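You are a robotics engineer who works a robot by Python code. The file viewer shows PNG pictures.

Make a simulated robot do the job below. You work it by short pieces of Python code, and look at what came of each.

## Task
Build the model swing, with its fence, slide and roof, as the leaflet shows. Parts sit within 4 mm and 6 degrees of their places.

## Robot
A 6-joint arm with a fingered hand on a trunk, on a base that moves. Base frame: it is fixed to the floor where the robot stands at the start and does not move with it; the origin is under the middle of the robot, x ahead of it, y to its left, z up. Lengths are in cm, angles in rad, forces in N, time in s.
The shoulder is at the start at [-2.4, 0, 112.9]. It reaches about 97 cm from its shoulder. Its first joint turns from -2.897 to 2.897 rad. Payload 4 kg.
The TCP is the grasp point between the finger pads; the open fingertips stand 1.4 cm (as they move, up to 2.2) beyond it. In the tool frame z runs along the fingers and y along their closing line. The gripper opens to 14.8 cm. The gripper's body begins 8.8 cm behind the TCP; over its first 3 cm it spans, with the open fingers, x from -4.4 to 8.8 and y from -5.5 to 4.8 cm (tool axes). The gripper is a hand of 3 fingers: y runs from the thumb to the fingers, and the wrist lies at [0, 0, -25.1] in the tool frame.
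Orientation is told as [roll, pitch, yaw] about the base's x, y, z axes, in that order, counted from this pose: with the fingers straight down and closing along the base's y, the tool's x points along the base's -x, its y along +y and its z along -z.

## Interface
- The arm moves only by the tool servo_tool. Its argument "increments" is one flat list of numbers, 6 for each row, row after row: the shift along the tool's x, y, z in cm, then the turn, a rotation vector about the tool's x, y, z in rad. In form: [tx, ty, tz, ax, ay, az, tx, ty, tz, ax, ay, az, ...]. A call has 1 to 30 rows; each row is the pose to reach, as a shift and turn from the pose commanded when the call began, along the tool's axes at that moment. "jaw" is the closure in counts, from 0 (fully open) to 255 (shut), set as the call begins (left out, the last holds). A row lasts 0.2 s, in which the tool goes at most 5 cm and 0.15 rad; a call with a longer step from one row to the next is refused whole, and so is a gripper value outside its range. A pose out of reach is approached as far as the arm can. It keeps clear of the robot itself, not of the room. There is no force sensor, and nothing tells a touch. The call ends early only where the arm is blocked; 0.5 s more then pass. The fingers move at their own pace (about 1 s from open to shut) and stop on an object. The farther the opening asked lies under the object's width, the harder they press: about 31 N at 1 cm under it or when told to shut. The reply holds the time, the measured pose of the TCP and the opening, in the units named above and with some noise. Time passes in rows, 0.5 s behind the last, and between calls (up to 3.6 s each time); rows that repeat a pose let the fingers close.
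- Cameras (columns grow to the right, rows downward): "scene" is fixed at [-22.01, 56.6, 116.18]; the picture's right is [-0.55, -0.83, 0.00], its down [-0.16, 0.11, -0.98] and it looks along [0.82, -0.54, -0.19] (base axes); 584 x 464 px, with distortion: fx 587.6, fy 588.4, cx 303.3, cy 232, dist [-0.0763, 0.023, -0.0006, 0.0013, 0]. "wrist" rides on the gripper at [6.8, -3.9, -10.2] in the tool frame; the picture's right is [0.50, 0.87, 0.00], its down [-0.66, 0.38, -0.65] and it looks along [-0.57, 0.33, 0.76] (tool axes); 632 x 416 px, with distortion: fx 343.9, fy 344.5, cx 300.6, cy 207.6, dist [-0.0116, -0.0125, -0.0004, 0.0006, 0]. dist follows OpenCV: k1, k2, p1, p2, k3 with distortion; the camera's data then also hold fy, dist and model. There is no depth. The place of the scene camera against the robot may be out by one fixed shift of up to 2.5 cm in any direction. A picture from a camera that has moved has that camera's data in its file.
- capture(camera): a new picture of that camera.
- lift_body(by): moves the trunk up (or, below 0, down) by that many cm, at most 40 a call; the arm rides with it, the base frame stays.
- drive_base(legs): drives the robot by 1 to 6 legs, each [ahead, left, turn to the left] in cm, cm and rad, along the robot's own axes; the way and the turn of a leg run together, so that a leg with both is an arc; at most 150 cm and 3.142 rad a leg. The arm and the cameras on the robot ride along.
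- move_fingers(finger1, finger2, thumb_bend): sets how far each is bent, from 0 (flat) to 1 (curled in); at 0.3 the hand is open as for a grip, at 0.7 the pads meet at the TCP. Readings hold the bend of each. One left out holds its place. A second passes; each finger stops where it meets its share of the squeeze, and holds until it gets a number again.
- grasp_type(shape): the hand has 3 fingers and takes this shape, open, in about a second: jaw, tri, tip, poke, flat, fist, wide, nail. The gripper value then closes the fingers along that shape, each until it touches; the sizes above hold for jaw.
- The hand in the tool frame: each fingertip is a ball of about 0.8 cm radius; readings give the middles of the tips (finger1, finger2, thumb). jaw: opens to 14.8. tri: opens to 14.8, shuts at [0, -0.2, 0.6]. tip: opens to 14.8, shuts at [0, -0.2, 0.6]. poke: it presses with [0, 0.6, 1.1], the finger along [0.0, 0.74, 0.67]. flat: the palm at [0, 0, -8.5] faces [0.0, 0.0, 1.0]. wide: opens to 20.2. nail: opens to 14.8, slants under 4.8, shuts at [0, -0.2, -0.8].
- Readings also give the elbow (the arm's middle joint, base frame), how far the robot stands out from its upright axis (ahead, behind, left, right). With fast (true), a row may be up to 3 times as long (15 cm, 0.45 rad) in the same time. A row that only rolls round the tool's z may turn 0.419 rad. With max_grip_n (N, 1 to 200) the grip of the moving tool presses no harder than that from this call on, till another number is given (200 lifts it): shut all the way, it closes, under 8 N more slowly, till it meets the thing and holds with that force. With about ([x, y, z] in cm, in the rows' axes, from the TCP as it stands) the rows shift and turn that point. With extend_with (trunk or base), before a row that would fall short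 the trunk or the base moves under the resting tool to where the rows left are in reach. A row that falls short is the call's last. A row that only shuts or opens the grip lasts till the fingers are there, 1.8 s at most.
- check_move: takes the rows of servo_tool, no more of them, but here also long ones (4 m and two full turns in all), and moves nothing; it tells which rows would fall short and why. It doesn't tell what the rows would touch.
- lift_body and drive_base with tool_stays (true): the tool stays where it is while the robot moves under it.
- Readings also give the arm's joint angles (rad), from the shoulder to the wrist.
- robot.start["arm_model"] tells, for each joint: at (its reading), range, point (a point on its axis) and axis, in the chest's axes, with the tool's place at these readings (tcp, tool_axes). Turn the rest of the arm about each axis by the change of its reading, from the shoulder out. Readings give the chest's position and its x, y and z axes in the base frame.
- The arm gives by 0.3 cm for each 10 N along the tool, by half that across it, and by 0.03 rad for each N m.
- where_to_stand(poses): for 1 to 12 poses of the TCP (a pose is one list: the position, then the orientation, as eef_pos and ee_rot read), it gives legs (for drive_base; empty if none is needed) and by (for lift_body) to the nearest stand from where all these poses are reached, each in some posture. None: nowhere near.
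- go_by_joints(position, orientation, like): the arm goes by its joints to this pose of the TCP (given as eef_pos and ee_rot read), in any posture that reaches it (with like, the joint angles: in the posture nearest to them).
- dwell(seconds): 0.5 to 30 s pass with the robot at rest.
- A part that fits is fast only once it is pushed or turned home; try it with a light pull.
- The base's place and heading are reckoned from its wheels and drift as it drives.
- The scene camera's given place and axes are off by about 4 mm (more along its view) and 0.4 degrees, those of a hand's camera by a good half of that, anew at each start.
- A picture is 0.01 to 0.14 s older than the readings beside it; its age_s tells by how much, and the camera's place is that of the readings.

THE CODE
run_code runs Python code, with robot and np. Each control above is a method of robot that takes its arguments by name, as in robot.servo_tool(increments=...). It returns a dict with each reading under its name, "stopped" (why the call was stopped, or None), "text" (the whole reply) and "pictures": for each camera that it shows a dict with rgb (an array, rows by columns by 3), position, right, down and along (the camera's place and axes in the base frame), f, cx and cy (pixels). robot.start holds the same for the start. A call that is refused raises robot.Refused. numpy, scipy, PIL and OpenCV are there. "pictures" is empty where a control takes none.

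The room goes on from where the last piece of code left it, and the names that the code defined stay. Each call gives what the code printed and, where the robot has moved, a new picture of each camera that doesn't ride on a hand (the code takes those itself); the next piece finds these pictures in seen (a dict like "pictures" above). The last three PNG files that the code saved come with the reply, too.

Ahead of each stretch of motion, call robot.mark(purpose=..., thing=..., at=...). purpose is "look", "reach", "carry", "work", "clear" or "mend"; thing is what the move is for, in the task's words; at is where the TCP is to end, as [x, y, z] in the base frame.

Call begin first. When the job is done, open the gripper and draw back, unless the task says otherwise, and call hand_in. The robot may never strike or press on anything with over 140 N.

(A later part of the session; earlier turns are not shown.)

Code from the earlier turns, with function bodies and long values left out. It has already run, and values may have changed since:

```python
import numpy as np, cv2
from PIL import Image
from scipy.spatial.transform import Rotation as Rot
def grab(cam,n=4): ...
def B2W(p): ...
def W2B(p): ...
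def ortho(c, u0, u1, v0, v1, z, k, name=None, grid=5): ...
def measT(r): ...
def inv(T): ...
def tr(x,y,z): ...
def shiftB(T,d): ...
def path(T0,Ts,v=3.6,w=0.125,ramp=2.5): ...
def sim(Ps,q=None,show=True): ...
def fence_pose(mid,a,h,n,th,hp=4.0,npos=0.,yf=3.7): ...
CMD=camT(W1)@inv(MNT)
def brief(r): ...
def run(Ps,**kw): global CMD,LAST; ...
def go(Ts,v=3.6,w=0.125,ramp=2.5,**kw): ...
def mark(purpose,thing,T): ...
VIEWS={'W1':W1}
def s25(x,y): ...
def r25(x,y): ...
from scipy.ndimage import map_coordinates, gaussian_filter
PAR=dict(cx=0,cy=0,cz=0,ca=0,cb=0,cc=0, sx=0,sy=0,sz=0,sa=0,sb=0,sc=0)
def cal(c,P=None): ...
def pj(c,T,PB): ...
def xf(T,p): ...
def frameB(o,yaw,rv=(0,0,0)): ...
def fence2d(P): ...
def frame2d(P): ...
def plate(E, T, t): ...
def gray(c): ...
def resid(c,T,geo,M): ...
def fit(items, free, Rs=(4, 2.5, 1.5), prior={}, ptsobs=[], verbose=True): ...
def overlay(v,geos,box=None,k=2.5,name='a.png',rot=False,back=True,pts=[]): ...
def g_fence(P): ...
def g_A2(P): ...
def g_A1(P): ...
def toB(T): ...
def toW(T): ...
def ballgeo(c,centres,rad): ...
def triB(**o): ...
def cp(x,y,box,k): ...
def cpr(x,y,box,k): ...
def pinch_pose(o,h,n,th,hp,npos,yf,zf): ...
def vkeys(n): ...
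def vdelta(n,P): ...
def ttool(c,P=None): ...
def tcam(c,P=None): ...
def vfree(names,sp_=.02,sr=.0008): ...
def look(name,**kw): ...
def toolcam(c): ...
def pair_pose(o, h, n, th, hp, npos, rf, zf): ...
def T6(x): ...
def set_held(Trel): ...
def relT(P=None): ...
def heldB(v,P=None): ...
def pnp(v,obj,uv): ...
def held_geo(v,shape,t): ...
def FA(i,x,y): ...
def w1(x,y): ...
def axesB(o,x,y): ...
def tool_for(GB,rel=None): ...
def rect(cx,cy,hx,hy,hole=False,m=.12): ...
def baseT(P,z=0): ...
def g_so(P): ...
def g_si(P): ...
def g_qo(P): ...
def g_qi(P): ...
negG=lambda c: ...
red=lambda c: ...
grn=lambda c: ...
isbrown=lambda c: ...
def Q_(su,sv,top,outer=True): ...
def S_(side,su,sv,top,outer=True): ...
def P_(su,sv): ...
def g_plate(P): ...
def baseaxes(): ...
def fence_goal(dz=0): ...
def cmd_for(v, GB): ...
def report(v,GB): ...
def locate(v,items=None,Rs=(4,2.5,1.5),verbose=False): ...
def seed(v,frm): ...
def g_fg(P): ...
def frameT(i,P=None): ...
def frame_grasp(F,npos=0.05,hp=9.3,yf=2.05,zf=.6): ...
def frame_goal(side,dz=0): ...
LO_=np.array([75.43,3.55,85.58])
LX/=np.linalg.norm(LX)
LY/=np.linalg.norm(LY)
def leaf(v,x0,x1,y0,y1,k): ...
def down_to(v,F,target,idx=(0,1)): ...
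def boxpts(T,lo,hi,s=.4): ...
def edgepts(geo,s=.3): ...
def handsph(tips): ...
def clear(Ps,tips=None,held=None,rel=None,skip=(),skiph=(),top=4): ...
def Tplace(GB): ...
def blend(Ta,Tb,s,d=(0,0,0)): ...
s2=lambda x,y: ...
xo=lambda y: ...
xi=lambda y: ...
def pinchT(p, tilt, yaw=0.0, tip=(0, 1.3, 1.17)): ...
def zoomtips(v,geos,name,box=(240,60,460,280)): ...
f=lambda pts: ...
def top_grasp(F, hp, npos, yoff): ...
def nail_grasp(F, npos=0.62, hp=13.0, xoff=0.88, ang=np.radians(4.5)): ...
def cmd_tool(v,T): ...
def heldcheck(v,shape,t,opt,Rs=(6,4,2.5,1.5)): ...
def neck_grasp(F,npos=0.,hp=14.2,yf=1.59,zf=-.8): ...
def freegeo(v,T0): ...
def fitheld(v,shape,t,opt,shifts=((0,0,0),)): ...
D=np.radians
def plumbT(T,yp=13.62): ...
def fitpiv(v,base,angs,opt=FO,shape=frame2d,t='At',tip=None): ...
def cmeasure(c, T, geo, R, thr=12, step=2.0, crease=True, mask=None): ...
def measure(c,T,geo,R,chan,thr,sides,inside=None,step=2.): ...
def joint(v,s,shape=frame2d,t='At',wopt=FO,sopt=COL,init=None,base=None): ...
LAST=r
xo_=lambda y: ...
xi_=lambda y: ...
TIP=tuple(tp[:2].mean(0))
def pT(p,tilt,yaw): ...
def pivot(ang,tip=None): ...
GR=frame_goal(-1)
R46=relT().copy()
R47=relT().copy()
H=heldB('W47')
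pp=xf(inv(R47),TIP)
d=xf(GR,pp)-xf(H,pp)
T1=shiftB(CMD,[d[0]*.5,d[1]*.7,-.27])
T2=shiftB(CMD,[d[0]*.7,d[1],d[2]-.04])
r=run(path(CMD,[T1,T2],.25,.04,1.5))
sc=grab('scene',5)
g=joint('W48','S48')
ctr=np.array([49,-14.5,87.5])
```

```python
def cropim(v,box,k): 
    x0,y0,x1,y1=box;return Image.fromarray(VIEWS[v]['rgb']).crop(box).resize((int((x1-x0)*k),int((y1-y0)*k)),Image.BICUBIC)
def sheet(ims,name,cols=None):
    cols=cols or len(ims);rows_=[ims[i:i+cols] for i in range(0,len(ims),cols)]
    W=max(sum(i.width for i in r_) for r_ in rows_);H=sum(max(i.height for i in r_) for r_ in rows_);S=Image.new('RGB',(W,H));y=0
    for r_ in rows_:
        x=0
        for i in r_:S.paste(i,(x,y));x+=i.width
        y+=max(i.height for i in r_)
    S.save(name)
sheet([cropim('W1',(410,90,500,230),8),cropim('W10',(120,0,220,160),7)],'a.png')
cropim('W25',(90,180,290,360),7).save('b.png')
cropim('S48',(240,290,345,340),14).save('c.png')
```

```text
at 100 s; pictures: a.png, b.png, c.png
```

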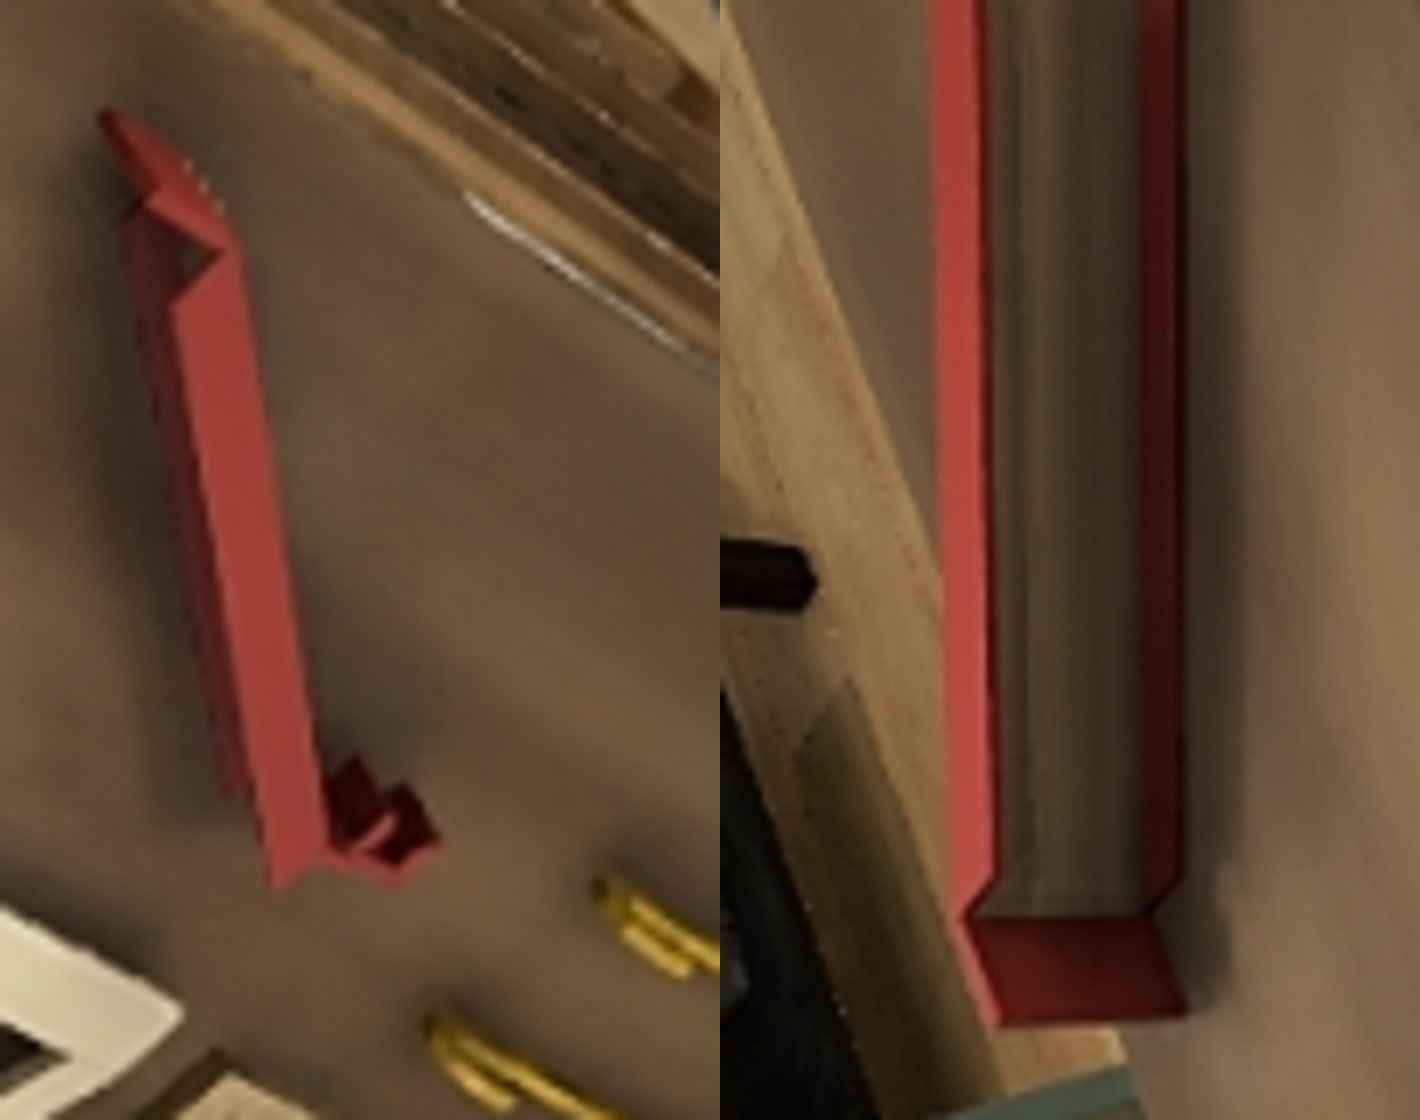

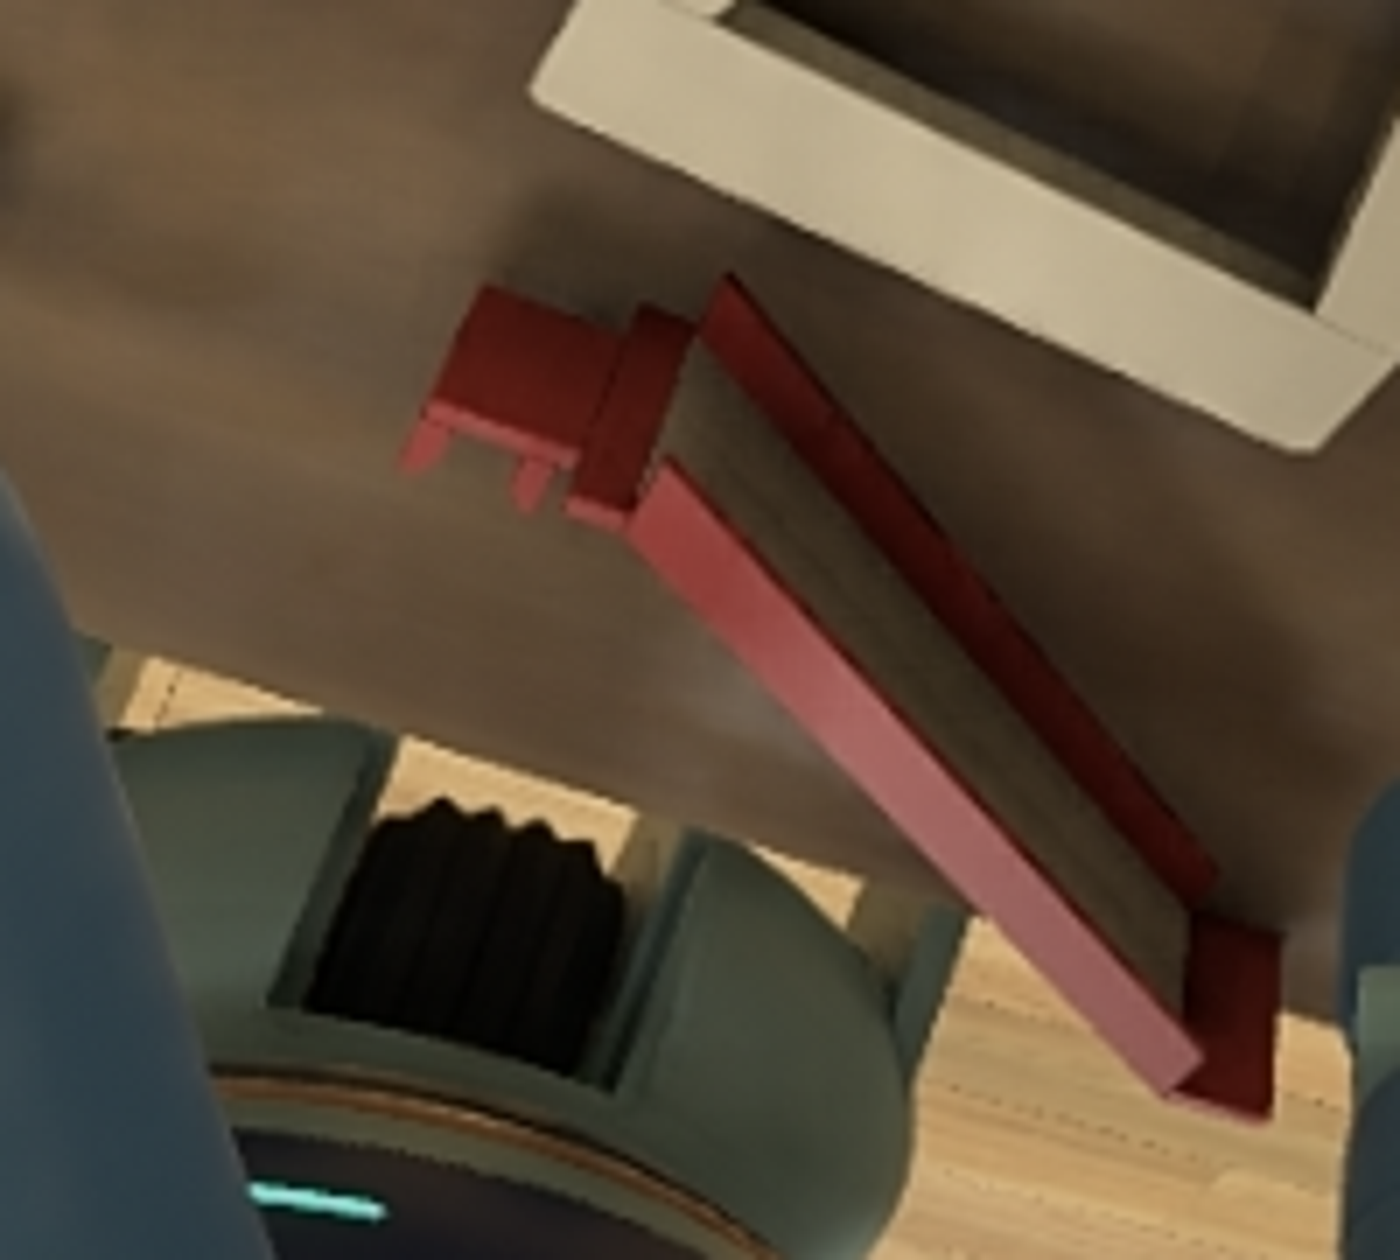

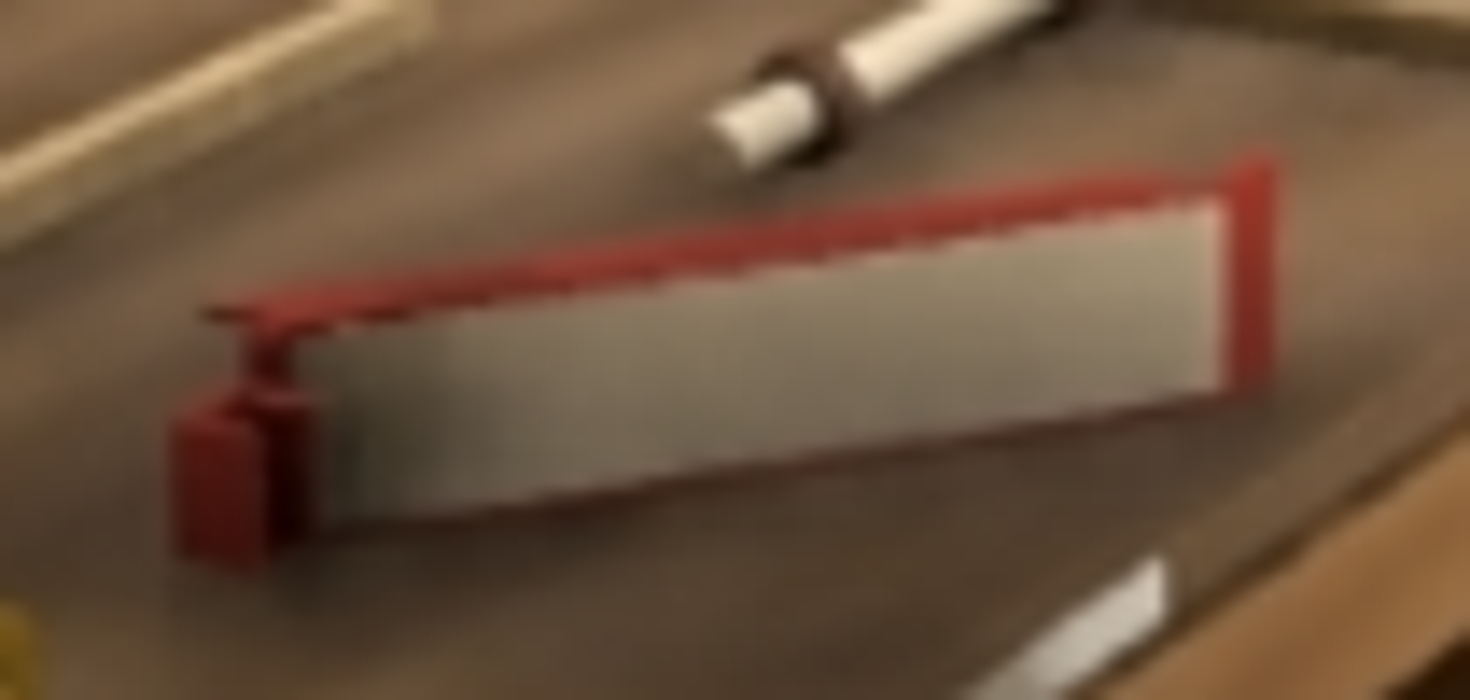

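```python
b25=(90,180,290,360);b1=(410,90,500,230);b10=(120,0,220,160)
print(triB(W25=cp(668,460,b25,7),W1=cp(275,892,b1,8)))
print(triB(W25=cp(1203,1058,b25,7),W1=cp(175,308,b1,8),W10=cp(992-720,878,b10,7)))
print(triB(W25=cp(1272,1112,b25,7),W1=cp(150,203,b1,8),W10=cp(1000-720,1022,b10,7)))
print(triB(W25=cp(1280,935,b25,7),W1=cp(98,122,b1,8),W10=cp(1187-720,1015,b10,7)))
print(triB(W25=cp(400,465,b25,7),W1=cp(440,843,b1,8)))
a=ortho(cal(VIEWS['W25']),43,56,-24,-5,89.2,50,grid=1);b=ortho(cal(VIEWS['W1']),43,56,-24,-5,89.2,50,grid=1)
sheet([Image.fromarray(a),Image.fromarray(b)],'a.png',1)
sheet([cropim('W17',(0,70,120,190),8),cropim('W11',(0,230,80,330),8)],'b.png')
```

```text
(array([ 53.63, -12.01,  88.62]), array([0.3, 0.1]))
(array([ 46.71, -20.81,  88.64]), array([0.4, 0.6, 1.2]))
(array([ 45.76, -22.16,  88.59]), array([0.5, 0.7, 1. ]))
(array([ 45.75, -22.16,  86.08]), array([0.4, 0.7, 1.1]))
(array([51.78, -9.94, 88.13]), array([0.7, 0.4]))
at 100 s; pictures: a.png, b.png
```

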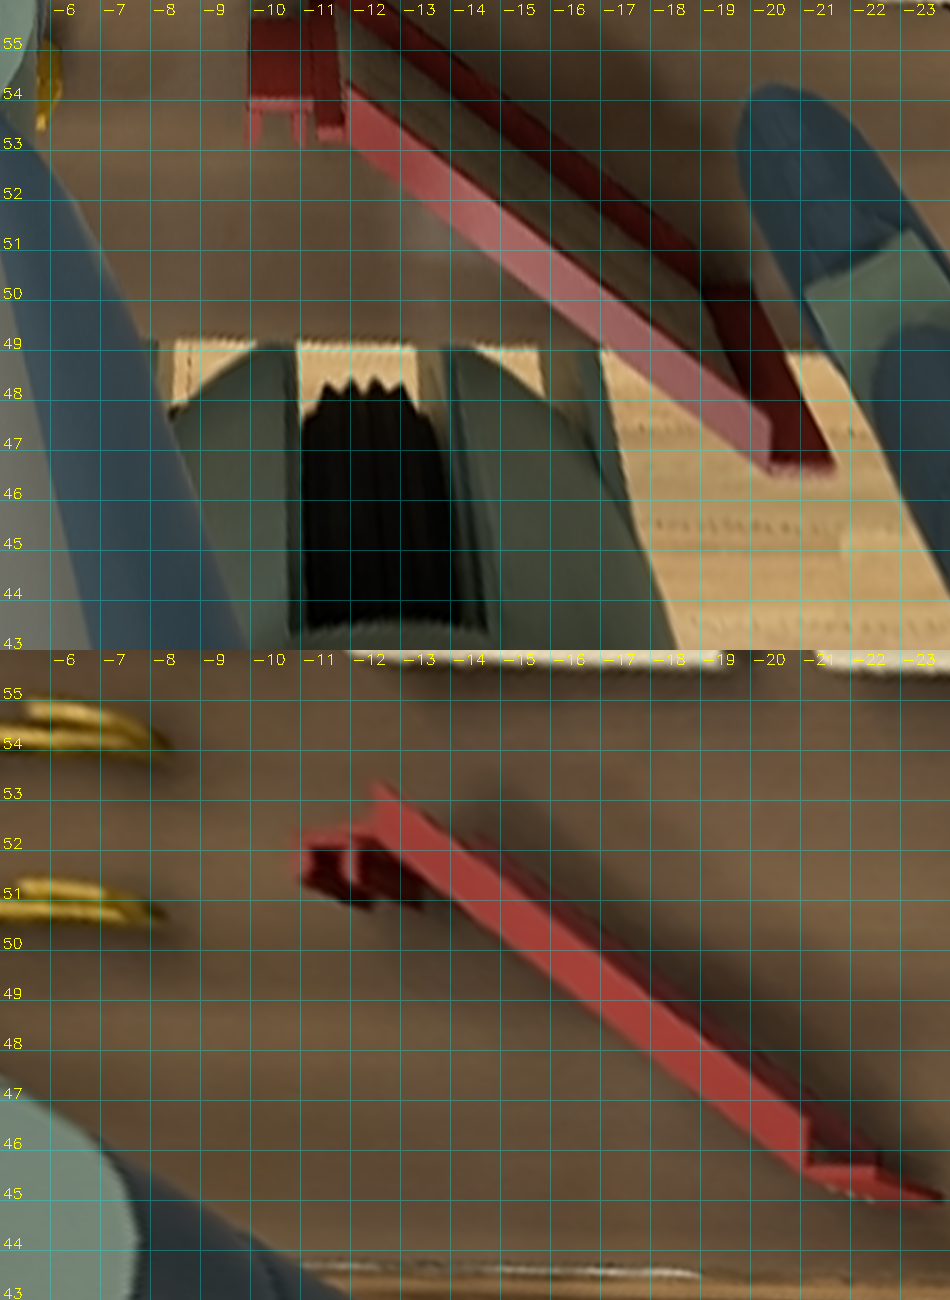

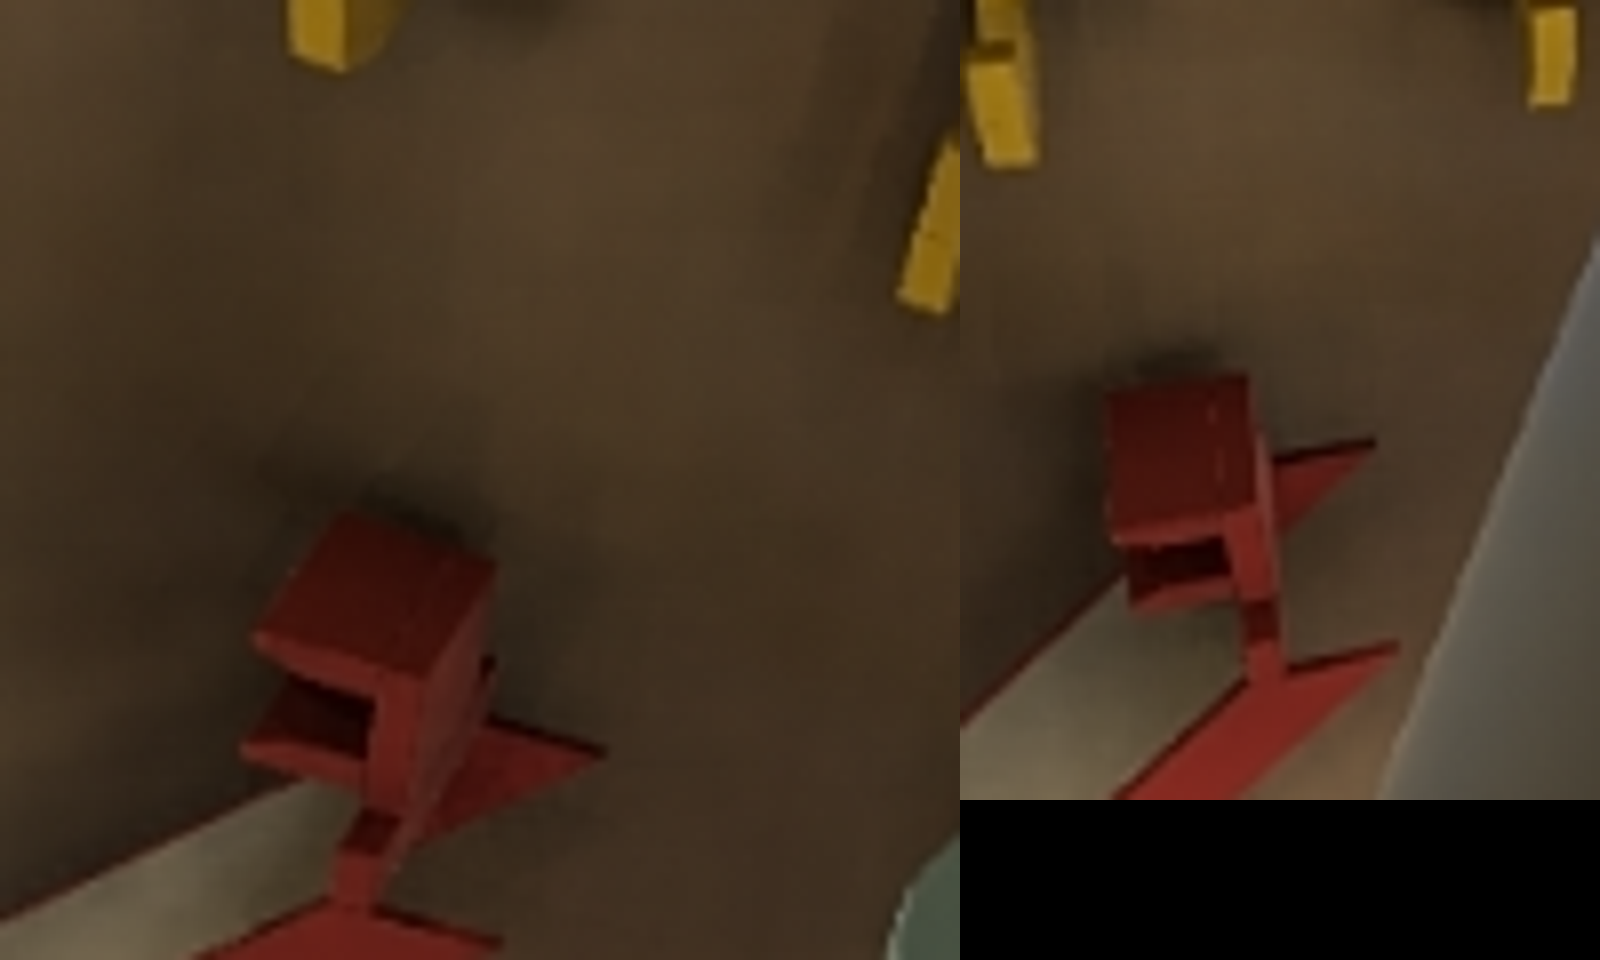

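```python
I=[Image.fromarray(ortho(cal(VIEWS[v]),50.5,54.5,-13,-9,88.1,110,grid=.5)) for v in('W25','W17','W11','W1')]
sheet(I,'a.png',2)
I=[Image.fromarray(ortho(cal(VIEWS[v]),45,54.5,-23,-10,88.6,60,grid=1)) for v in('W25','W1','W10','W17')]
sheet(I,'b.png',2)
```

```text
at 100 s; pictures: a.png, b.png
```

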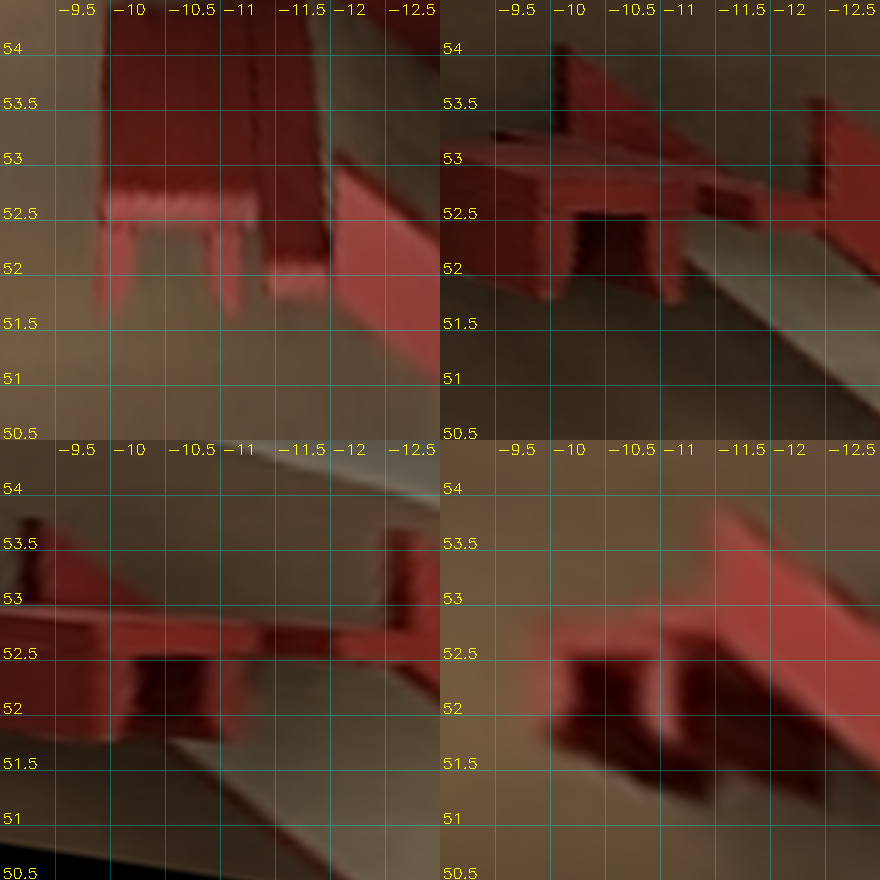

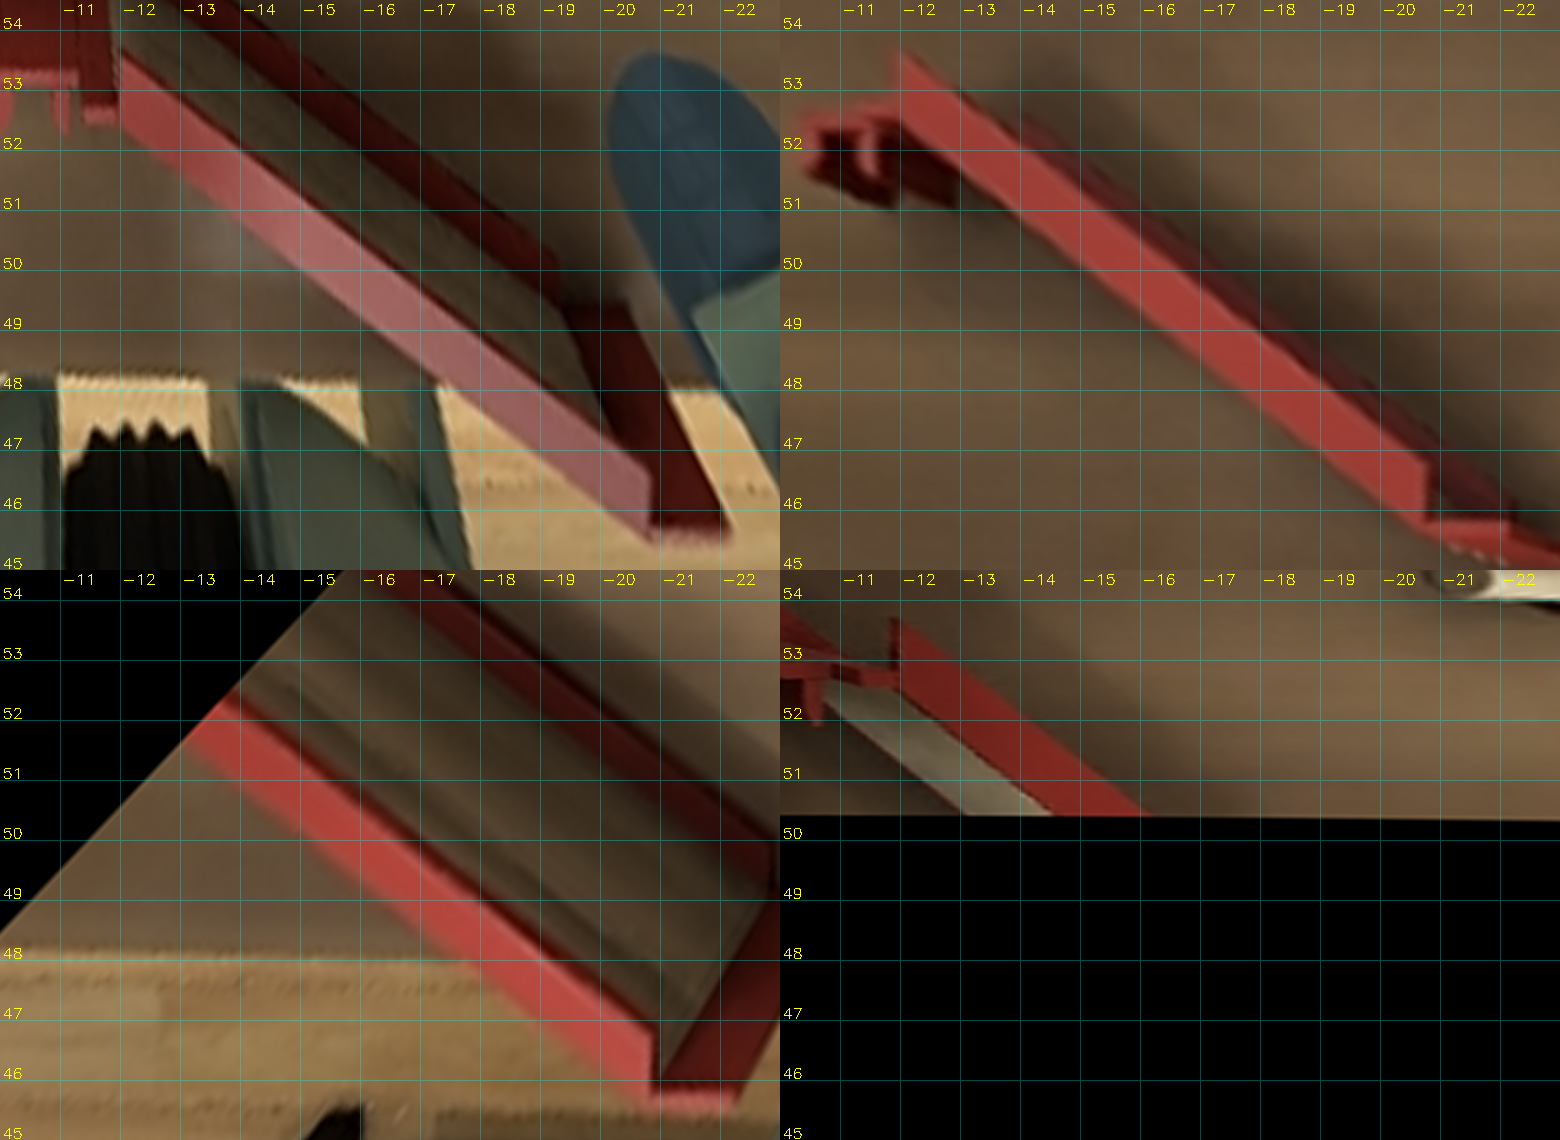

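```python
for k,c_ in VIEWS.items():
    if 'r' in c_:
        t=np.array(c_['r']['fingertips']);print(k,c_['r']['bend'],'r',np.hypot(t[:,0],t[:,1]).round(2).tolist(),'z',t[:,2].tolist(),t[0].tolist(),t[2].tolist())
print(LAST.keys())
print({k:v for k,v in robot.start.items() if k not in('pictures','arm_model','text')})
sheet([cropim(v,(0,60,632,416),1.25) for v in('W3','W5','W8','W12','W19','W24')],'a.png',2)
```

```text
W2 [0.3, 0.3, 0.3] r [8.21, 8.15, 8.21] z [0.61, 0.62, 0.57] [7.1, 4.12, 0.61] [0.06, -8.21, 0.57]
W3 [0.3, 0.3, 0.3] r [8.21, 8.15, 8.21] z [0.61, 0.62, 0.57] [7.1, 4.12, 0.61] [0.06, -8.21, 0.57]
W4 [0.34, 0.34, 0.39] r [7.56, 7.39, 4.22] z [0.58, 0.64, 0.84] [6.58, 3.72, 0.58] [-0.05, -4.22, 0.84]
W5 [0.34, 0.34, 0.39] r [7.56, 7.39, 4.22] z [0.58, 0.64, 0.84] [6.58, 3.72, 0.58] [-0.05, -4.22, 0.84]
W6 [0.34, 0.34, 0.66] r [7.56, 7.48, 0.97] z [0.58, 0.61, 0.02] [6.58, 3.72, 0.58] [0.03, -0.97, 0.02]
W7 [0.35, 0.34, 0.78] r [7.36, 7.42, 0.82] z [0.61, 0.62, -0.64] [6.41, 3.61, 0.61] [-0.02, 0.82, -0.64]
W8 [0.41, 0.4, 0.87] r [6.15, 6.3, 1.33] z [0.87, 0.81, -1.2] [5.37, 3.0, 0.87] [-0.02, 1.33, -1.2]
W9 [0.49, 0.33, 0.65] r [4.68, 7.63, 2.16] z [0.95, 0.71, 0.8] [4.15, 2.17, 0.95] [-0.05, -2.16, 0.8]
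W10 [0.49, 0.33, 0.68] r [4.63, 7.63, 1.25] z [0.78, 0.71, 0.59] [4.05, 2.25, 0.78] [0.0, -1.25, 0.59]
W11 [0.49, 0.34, 0.68] r [4.63, 7.63, 1.25] z [0.78, 0.71, 0.59] [4.05, 2.25, 0.78] [0.0, -1.25, 0.59]
W12 [0.49, 0.34, 0.68] r [4.63, 7.63, 1.25] z [0.78, 0.71, 0.59] [4.05, 2.25, 0.78] [0.0, -1.25, 0.59]
W13 [0.49, 0.34, 0.68] r [4.63, 7.63, 1.25] z [0.78, 0.71, 0.59] [4.05, 2.25, 0.78] [0.0, -1.25, 0.59]
W14 [0.49, 0.34, 0.68] r [4.63, 7.63, 1.25] z [0.78, 0.71, 0.59] [4.05, 2.25, 0.78] [0.0, -1.25, 0.59]
W15 [0.49, 0.34, 0.68] r [4.73, 7.43, 1.25] z [0.78, 0.7, 0.59] [4.18, 2.22, 0.78] [0.0, -1.25, 0.59]
W16 [0.37, 0.29, 0.68] r [6.9, 8.32, 1.25] z [0.84, 0.55, 0.59] [6.07, 3.29, 0.84] [0.0, -1.25, 0.59]
W17 [0.36, 0.3, 0.68] r [7.14, 8.21, 1.25] z [0.63, 0.63, 0.59] [6.19, 3.56, 0.63] [0.0, -1.25, 0.59]
W18 [0.52, 0.52, 0.52] r [4.11, 4.08, 4.13] z [0.6, 0.6, 0.64] [3.48, 2.19, 0.6] [-0.02, -4.13, 0.64]
W19 [0.56, 0.56, 0.52] r [3.15, 3.22, 4.13] z [1.05, 1.09, 0.64] [2.78, 1.48, 1.05] [-0.02, -4.13, 0.64]
W20 [0.58, 0.58, 0.52] r [2.77, 2.67, 4.13] z [1.2, 1.14, 0.64] [2.3, 1.54, 1.2] [-0.02, -4.13, 0.64]
W21 [0.61, 0.6, 0.52] r [2.15, 2.2, 4.13] z [1.11, 1.14, 0.64] [1.72, 1.29, 1.11] [-0.02, -4.13, 0.64]
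W22 [0.55, 0.55, 0.52] r [3.58, 3.55, 4.13] z [0.63, 0.65, 0.64] [3.07, 1.84, 0.63] [-0.02, -4.13, 0.64]
W23 [0.59, 0.57, 0.52] r [2.79, 3.22, 4.13] z [0.84, 0.64, 0.64] [2.43, 1.37, 0.84] [-0.02, -4.13, 0.64]
W24 [0.65, 0.6, 0.52] r [1.85, 2.44, 4.13] z [0.49, 0.85, 0.64] [1.66, 0.82, 0.49] [-0.02, -4.13, 0.64]
W25 [0.3, 0.3, 0.32] r [8.15, 8.16, 8.2] z [0.59, 0.62, 0.58] [7.05, 4.08, 0.59] [-0.01, -8.2, 0.58]
W26 [0.62, 0.62, 0.51] r [3.03, 2.98, 3.05] z [-0.78, -0.85, -0.8] [2.63, 1.5, -0.78] [0.0, -3.05, -0.8]
W27 [0.61, 0.61, 0.49] r [3.23, 3.09, 3.27] z [-0.84, -0.82, -0.75] [2.82, 1.57, -0.84] [-0.03, -3.27, -0.75]
W28 [0.68, 0.7, 0.53] r [2.06, 1.9, 2.72] z [-0.73, -0.79, -0.76] [1.76, 1.08, -0.73] [0.02, -2.72, -0.76]
W29 [0.75, 0.74, 0.51] r [0.62, 0.8, 2.71] z [-0.95, -0.8, -0.77] [0.6, 0.17, -0.95] [-0.03, -2.71, -0.77]
W30 [0.61, 0.61, 0.49] r [3.2, 3.15, 3.16] z [-0.76, -0.81, -0.79] [2.76, 1.62, -0.76] [0.0, -3.16, -0.79]
W31 [0.65, 0.65, 0.49] r [2.46, 2.47, 3.16] z [-0.49, -0.47, -0.79] [2.11, 1.27, -0.49] [0.0, -3.16, -0.79]
W32 [0.67, 0.66, 0.49] r [2.08, 2.05, 3.16] z [-0.45, -0.46, -0.79] [1.8, 1.04, -0.45] [0.0, -3.16, -0.79]
W33 [0.67, 0.67, 0.49] r [1.98, 1.97, 3.16] z [-0.28, -0.33, -0.79] [1.78, 0.87, -0.28] [0.0, -3.16, -0.79]
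W34 [0.67, 0.67, 0.49] r [1.98, 1.97, 3.16] z [-0.28, -0.33, -0.79] [1.78, 0.87, -0.28] [0.0, -3.16, -0.79]
W35 [0.67, 0.67, 0.49] r [1.98, 1.97, 3.16] z [-0.28, -0.33, -0.79] [1.78, 0.87, -0.28] [0.0, -3.16, -0.79]
W36 [0.67, 0.67, 0.49] r [1.98, 1.97, 3.16] z [-0.28, -0.33, -0.79] [1.78, 0.87, -0.28] [0.0, -3.16, -0.79]
W37 [0.67, 0.67, 0.49] r [1.98, 1.97, 3.16] z [-0.28, -0.33, -0.79] [1.78, 0.87, -0.28] [0.0, -3.16, -0.79]
W38 [0.67, 0.67, 0.49] r [1.98, 1.97, 3.16] z [-0.28, -0.33, -0.79] [1.78, 0.87, -0.28] [0.0, -3.16, -0.79]
W39 [0.67, 0.67, 0.49] r [1.98, 1.97, 3.16] z [-0.28, -0.33, -0.79] [1.78, 0.87, -0.28] [0.0, -3.16, -0.79]
W40 [0.67, 0.67, 0.49] r [1.98, 2.04, 3.16] z [-0.28, -0.45, -0.79] [1.78, 0.87, -0.28] [0.0, -3.16, -0.79]
W41 [0.69, 0.69, 0.49] r [1.77, 1.8, 3.16] z [-0.38, -0.46, -0.79] [1.58, 0.8, -0.38] [0.0, -3.16, -0.79]
W42 [0.61, 0.61, 0.49] r [3.08, 3.27, 3.25] z [-0.76, -0.75, -0.82] [2.66, 1.55, -0.76] [0.05, -3.25, -0.82]
W43 [0.68, 0.66, 0.49] r [1.9, 2.21, 3.14] z [-0.39, -0.47, -0.8] [1.71, 0.83, -0.39] [0.05, -3.14, -0.8]
W44 [0.66, 0.67, 0.49] r [2.03, 2.07, 3.14] z [-0.16, -0.4, -0.8] [1.71, 1.09, -0.16] [0.05, -3.14, -0.8]
W45 [0.66, 0.67, 0.49] r [2.03, 2.07, 3.19] z [-0.16, -0.4, -0.84] [1.71, 1.09, -0.16] [-0.01, -3.19, -0.84]
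W46 [0.66, 0.67, 0.49] r [2.03, 2.07, 3.19] z [-0.16, -0.4, -0.84] [1.71, 1.09, -0.16] [-0.01, -3.19, -0.84]
W47 [0.66, 0.67, 0.49] r [2.03, 2.07, 3.19] z [-0.16, -0.4, -0.84] [1.71, 1.09, -0.16] [-0.01, -3.19, -0.84]
W48 [0.66, 0.67, 0.49] r [2.03, 2.06, 3.19] z [-0.16, -0.34, -0.84] [1.71, 1.09, -0.16] [-0.01, -3.19, -0.84]
dict_keys(['stopped', 'text', 't', 'eef_pos', 'ee_rot', 'width', 'shape', 'bend', 'fingertips', 'joint angles', 'elbow', "joints allow a turn about the tool's z of", 'trunk travel left (down, up)', 'robot x, y, heading', 'stands out', 'chest position', 'chest axes', 'pictures'])
{'stopped': None, 't': 0.0, 'eef_pos': [35.11, -21.53, 112.22], 'ee_rot': [0.001, 0.001, 0.001], 'width': 14.78, 'shape': 'jaw', 'bend': [0.3, 0.3, 0.3], 'fingertips': [[7.1, 4.12, 0.61], [-7.06, 4.08, 0.62], [0.06, -8.21, 0.57]], 'joint angles': [0.562, 0.066, 0.0, 1.845, 0.077, 1.121, -2.162], 'elbow': [7.77, -3.14, 149.08], 'trunk travel left (down, up)': [-27.8, 3.9], 'robot x, y, heading': [0.19, 0.21, -0.002], 'stands out': [43.4, 27.6, 33.4, 30.5], 'chest position': [-5.23, -0.07, 113.22], 'chest axes': [[0.9916, 0.0, -0.1292], [0.0, 1.0, 0.0], [0.1292, 0.0, 0.9916]]}
at 100 s; pictures: a.png
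```

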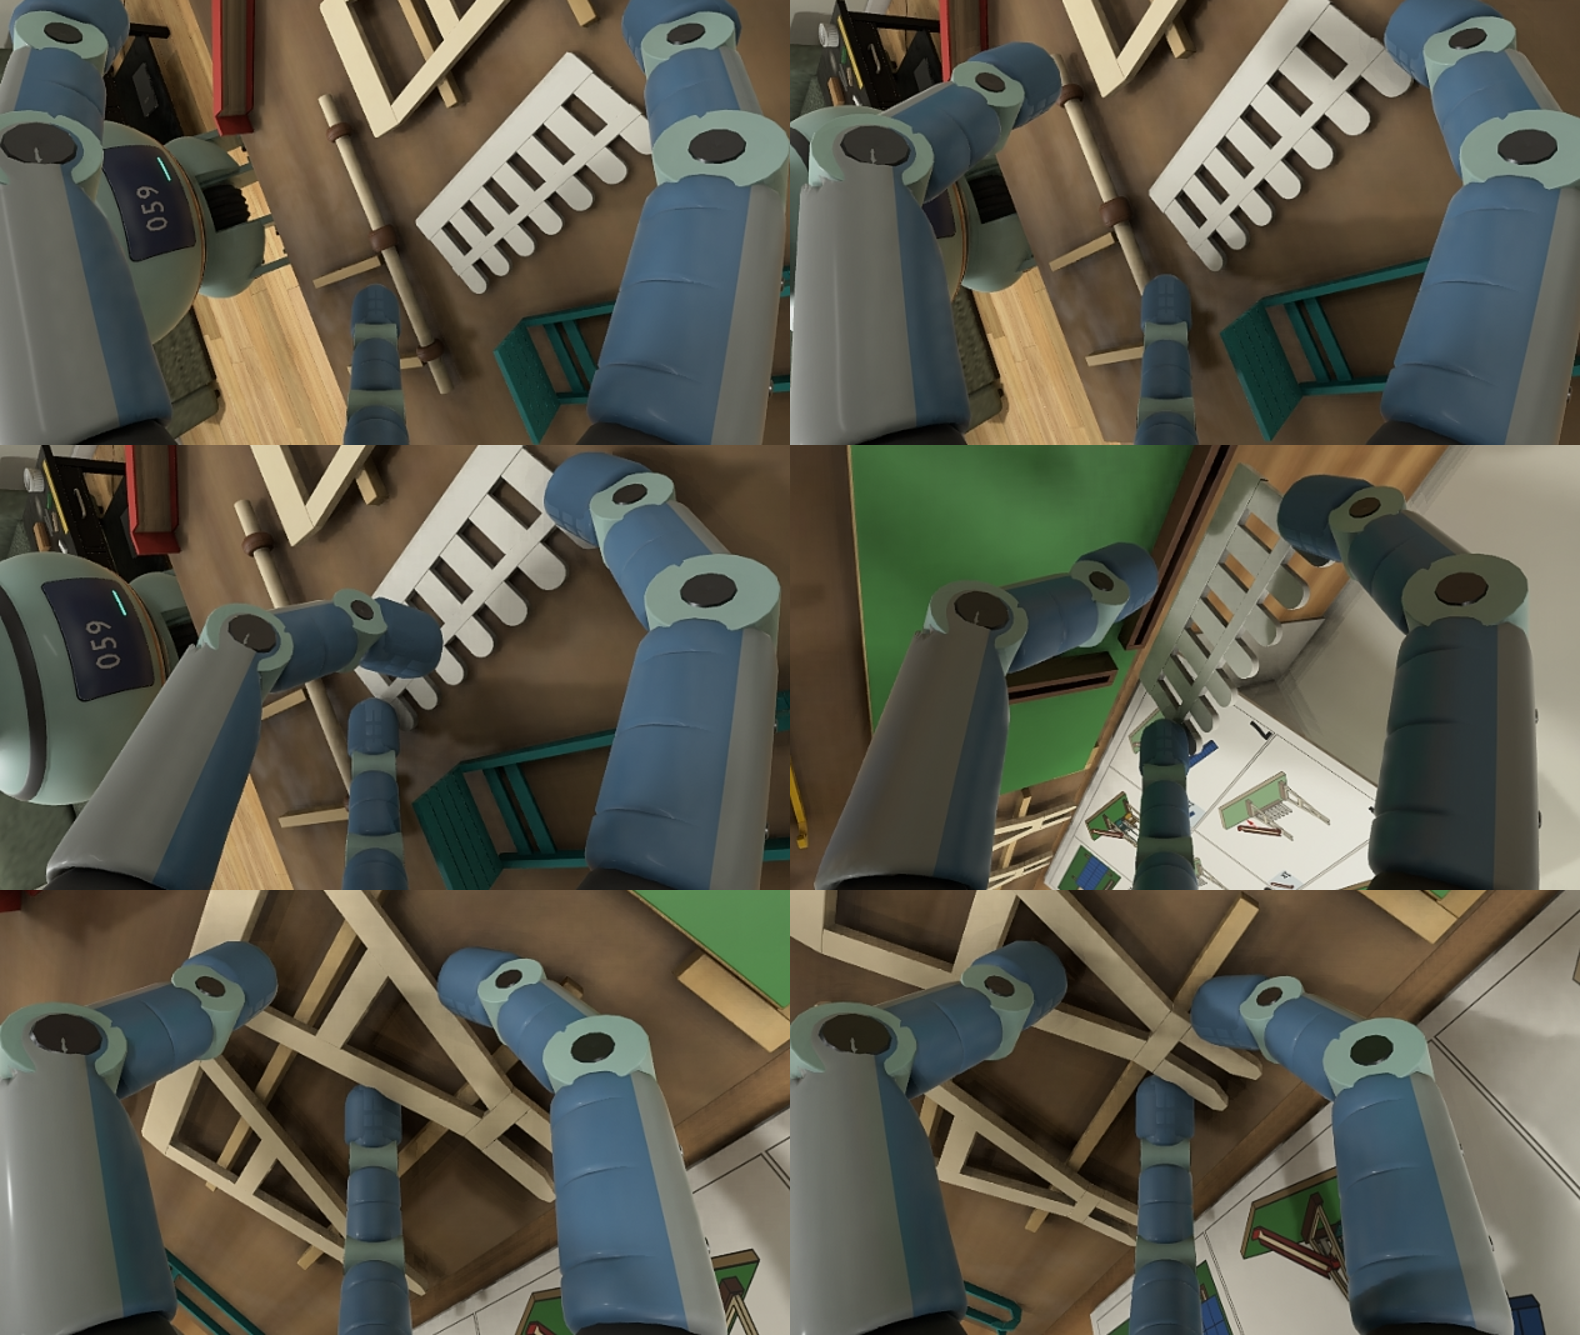

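```python
PAR.update(Lu=45.55,Lv=-10.55,Ly=0.,Lz=87.29,LW=2.62,Lhw=1.6,Ls1=1.45,Ls2=10.25,Ls3=11.6,LH=6.9,Lr=1.18,Lt=.3,Lrt=.25,Lho=.62,Lhi=.33,Lhb=6.2,Ls0=.8)
# slide frame: x = s (hook -> foot), y = up, z = x cross y
def slideT(P):
    Rz=Rot.from_euler('z',P['Ly']).as_matrix();return axesB([P['Lu'],P['Lv'],P['Lz']],Rz@[0,-1,0],Rz@[1,0,0])
def poly(pts,skip=(),m=.08):
    E=[]
    for i in range(len(pts)):
        if i in skip:continue
        a,b=np.array(pts[i],float),np.array(pts[(i+1)%len(pts)],float);d=(b-a)/np.linalg.norm(b-a);E.append((a+m*d,b-m*d))
    return E
def slide_parts(P):
    s1,s2,s3,H,r_,t,W,hw,ho,hi,hb,s0,rt=[P[k] for k in('Ls1','Ls2','Ls3','LH','Lr','Lt','LW','Lhw','Lho','Lhi','Lhb','Ls0','Lrt')]
    rail=[(s1,H),(s2,0),(s2,r_),(s1,H+r_)]
    hook=[(-ho,hb),(-ho+.12,hb),(-hi,hb+.3),(-hi,H),(hi,H),(hi,hb+.3),(ho-.12,hb),(ho,hb),(ho,H),(s0,H),(s0,H+t),(-ho,H+t)]
    return [(poly(rail),W/2-rt/2,rt),(poly(rail),-W/2+rt/2,rt),(poly([(s2,0),(s3,0),(s3,t),(s2,t)],(3,)),0,W),(poly([(s0,H),(s1,H),(s1,H+t),(s0,H+t)],(1,)),0,W),(poly(hook,(1,2,4,5,6,8,9),.04),0,hw)]
def parts_geo(parts,T):
    G=[plate(E,T@tr(0,0,z),t) for E,z,t in parts]
    return G
def mk(parts,Tf):
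    out=[]
    for i in range(len(parts(PAR))):
        def g(P,i=i):
            E,z,t=parts(P)[i];return plate(E,Tf(P)@tr(0,0,z),t)
        out.append(g)
    return out
GS=mk(slide_parts,slideT);print(slideT(PAR).round(2))
redn=lambda c:gaussian_filter((c['rgb'][...,0].astype(float)+5)/(c['rgb'][...,1].astype(float)+c['rgb'][...,0]+10)*300,.4)
isred=lambda c:c[0]>1.55*c[1] and c[0]>30
RO=dict(chan=redn,thr=10,sides=True,inside=isred)
vs=('W25','W1','W10','W17','W11','S48')
for v in vs:
    if v[0]=='W':
        for k in vkeys(v):PAR.setdefault(k,0.)
items=[(v,g,RO) for v in vs for g in GS]
fr,pr=vfree(['W25','W1','W10','W17','W11'],.06,.002)
pr.update({k:(PAR[k],.1) for k in('Lt','Lrt','Lhw','Lho','Lhb','Ls0')})
Ms=fit(items,['Lu','Lv','Ly','Lz','LW','Ls1','Ls2','Ls3','LH','Lr','Lt','Lhw','Lho','Lhb','Ls0']+fr,Rs=(2.5,1.5,1.5),prior=pr,verbose=False)
print({k:round(PAR[k],3) for k in PAR if k[0]=='L'})
overlay('W25',GS,(130,200,290,350),6,'a.png');overlay('W17',GS,(0,110,120,200),8,'b.png');overlay('S48',GS,(240,290,345,340),10,'c.png')
sheet([Image.open(n) for n in('a.png','b.png','c.png')],'a.png',2)
```

```text
[[  0.     1.    -0.    45.55]
 [ -1.     0.     0.   -10.55]
 [  0.     0.     1.    87.29]
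 [  0.     0.     0.     1.  ]]
{'Lu': 45.518, 'Lv': -10.529, 'Ly': 0.007, 'Lz': 87.342, 'LW': 2.697, 'Lhw': 1.604, 'Ls1': 1.467, 'Ls2': 10.23, 'Ls3': 11.416, 'LH': 6.983, 'Lr': 1.092, 'Lt': 0.286, 'Lrt': 0.25, 'Lho': 0.658, 'Lhi': 0.33, 'Lhb': 6.231, 'Ls0': 0.837}
at 100 s; pictures: b.png, c.png, a.png
```

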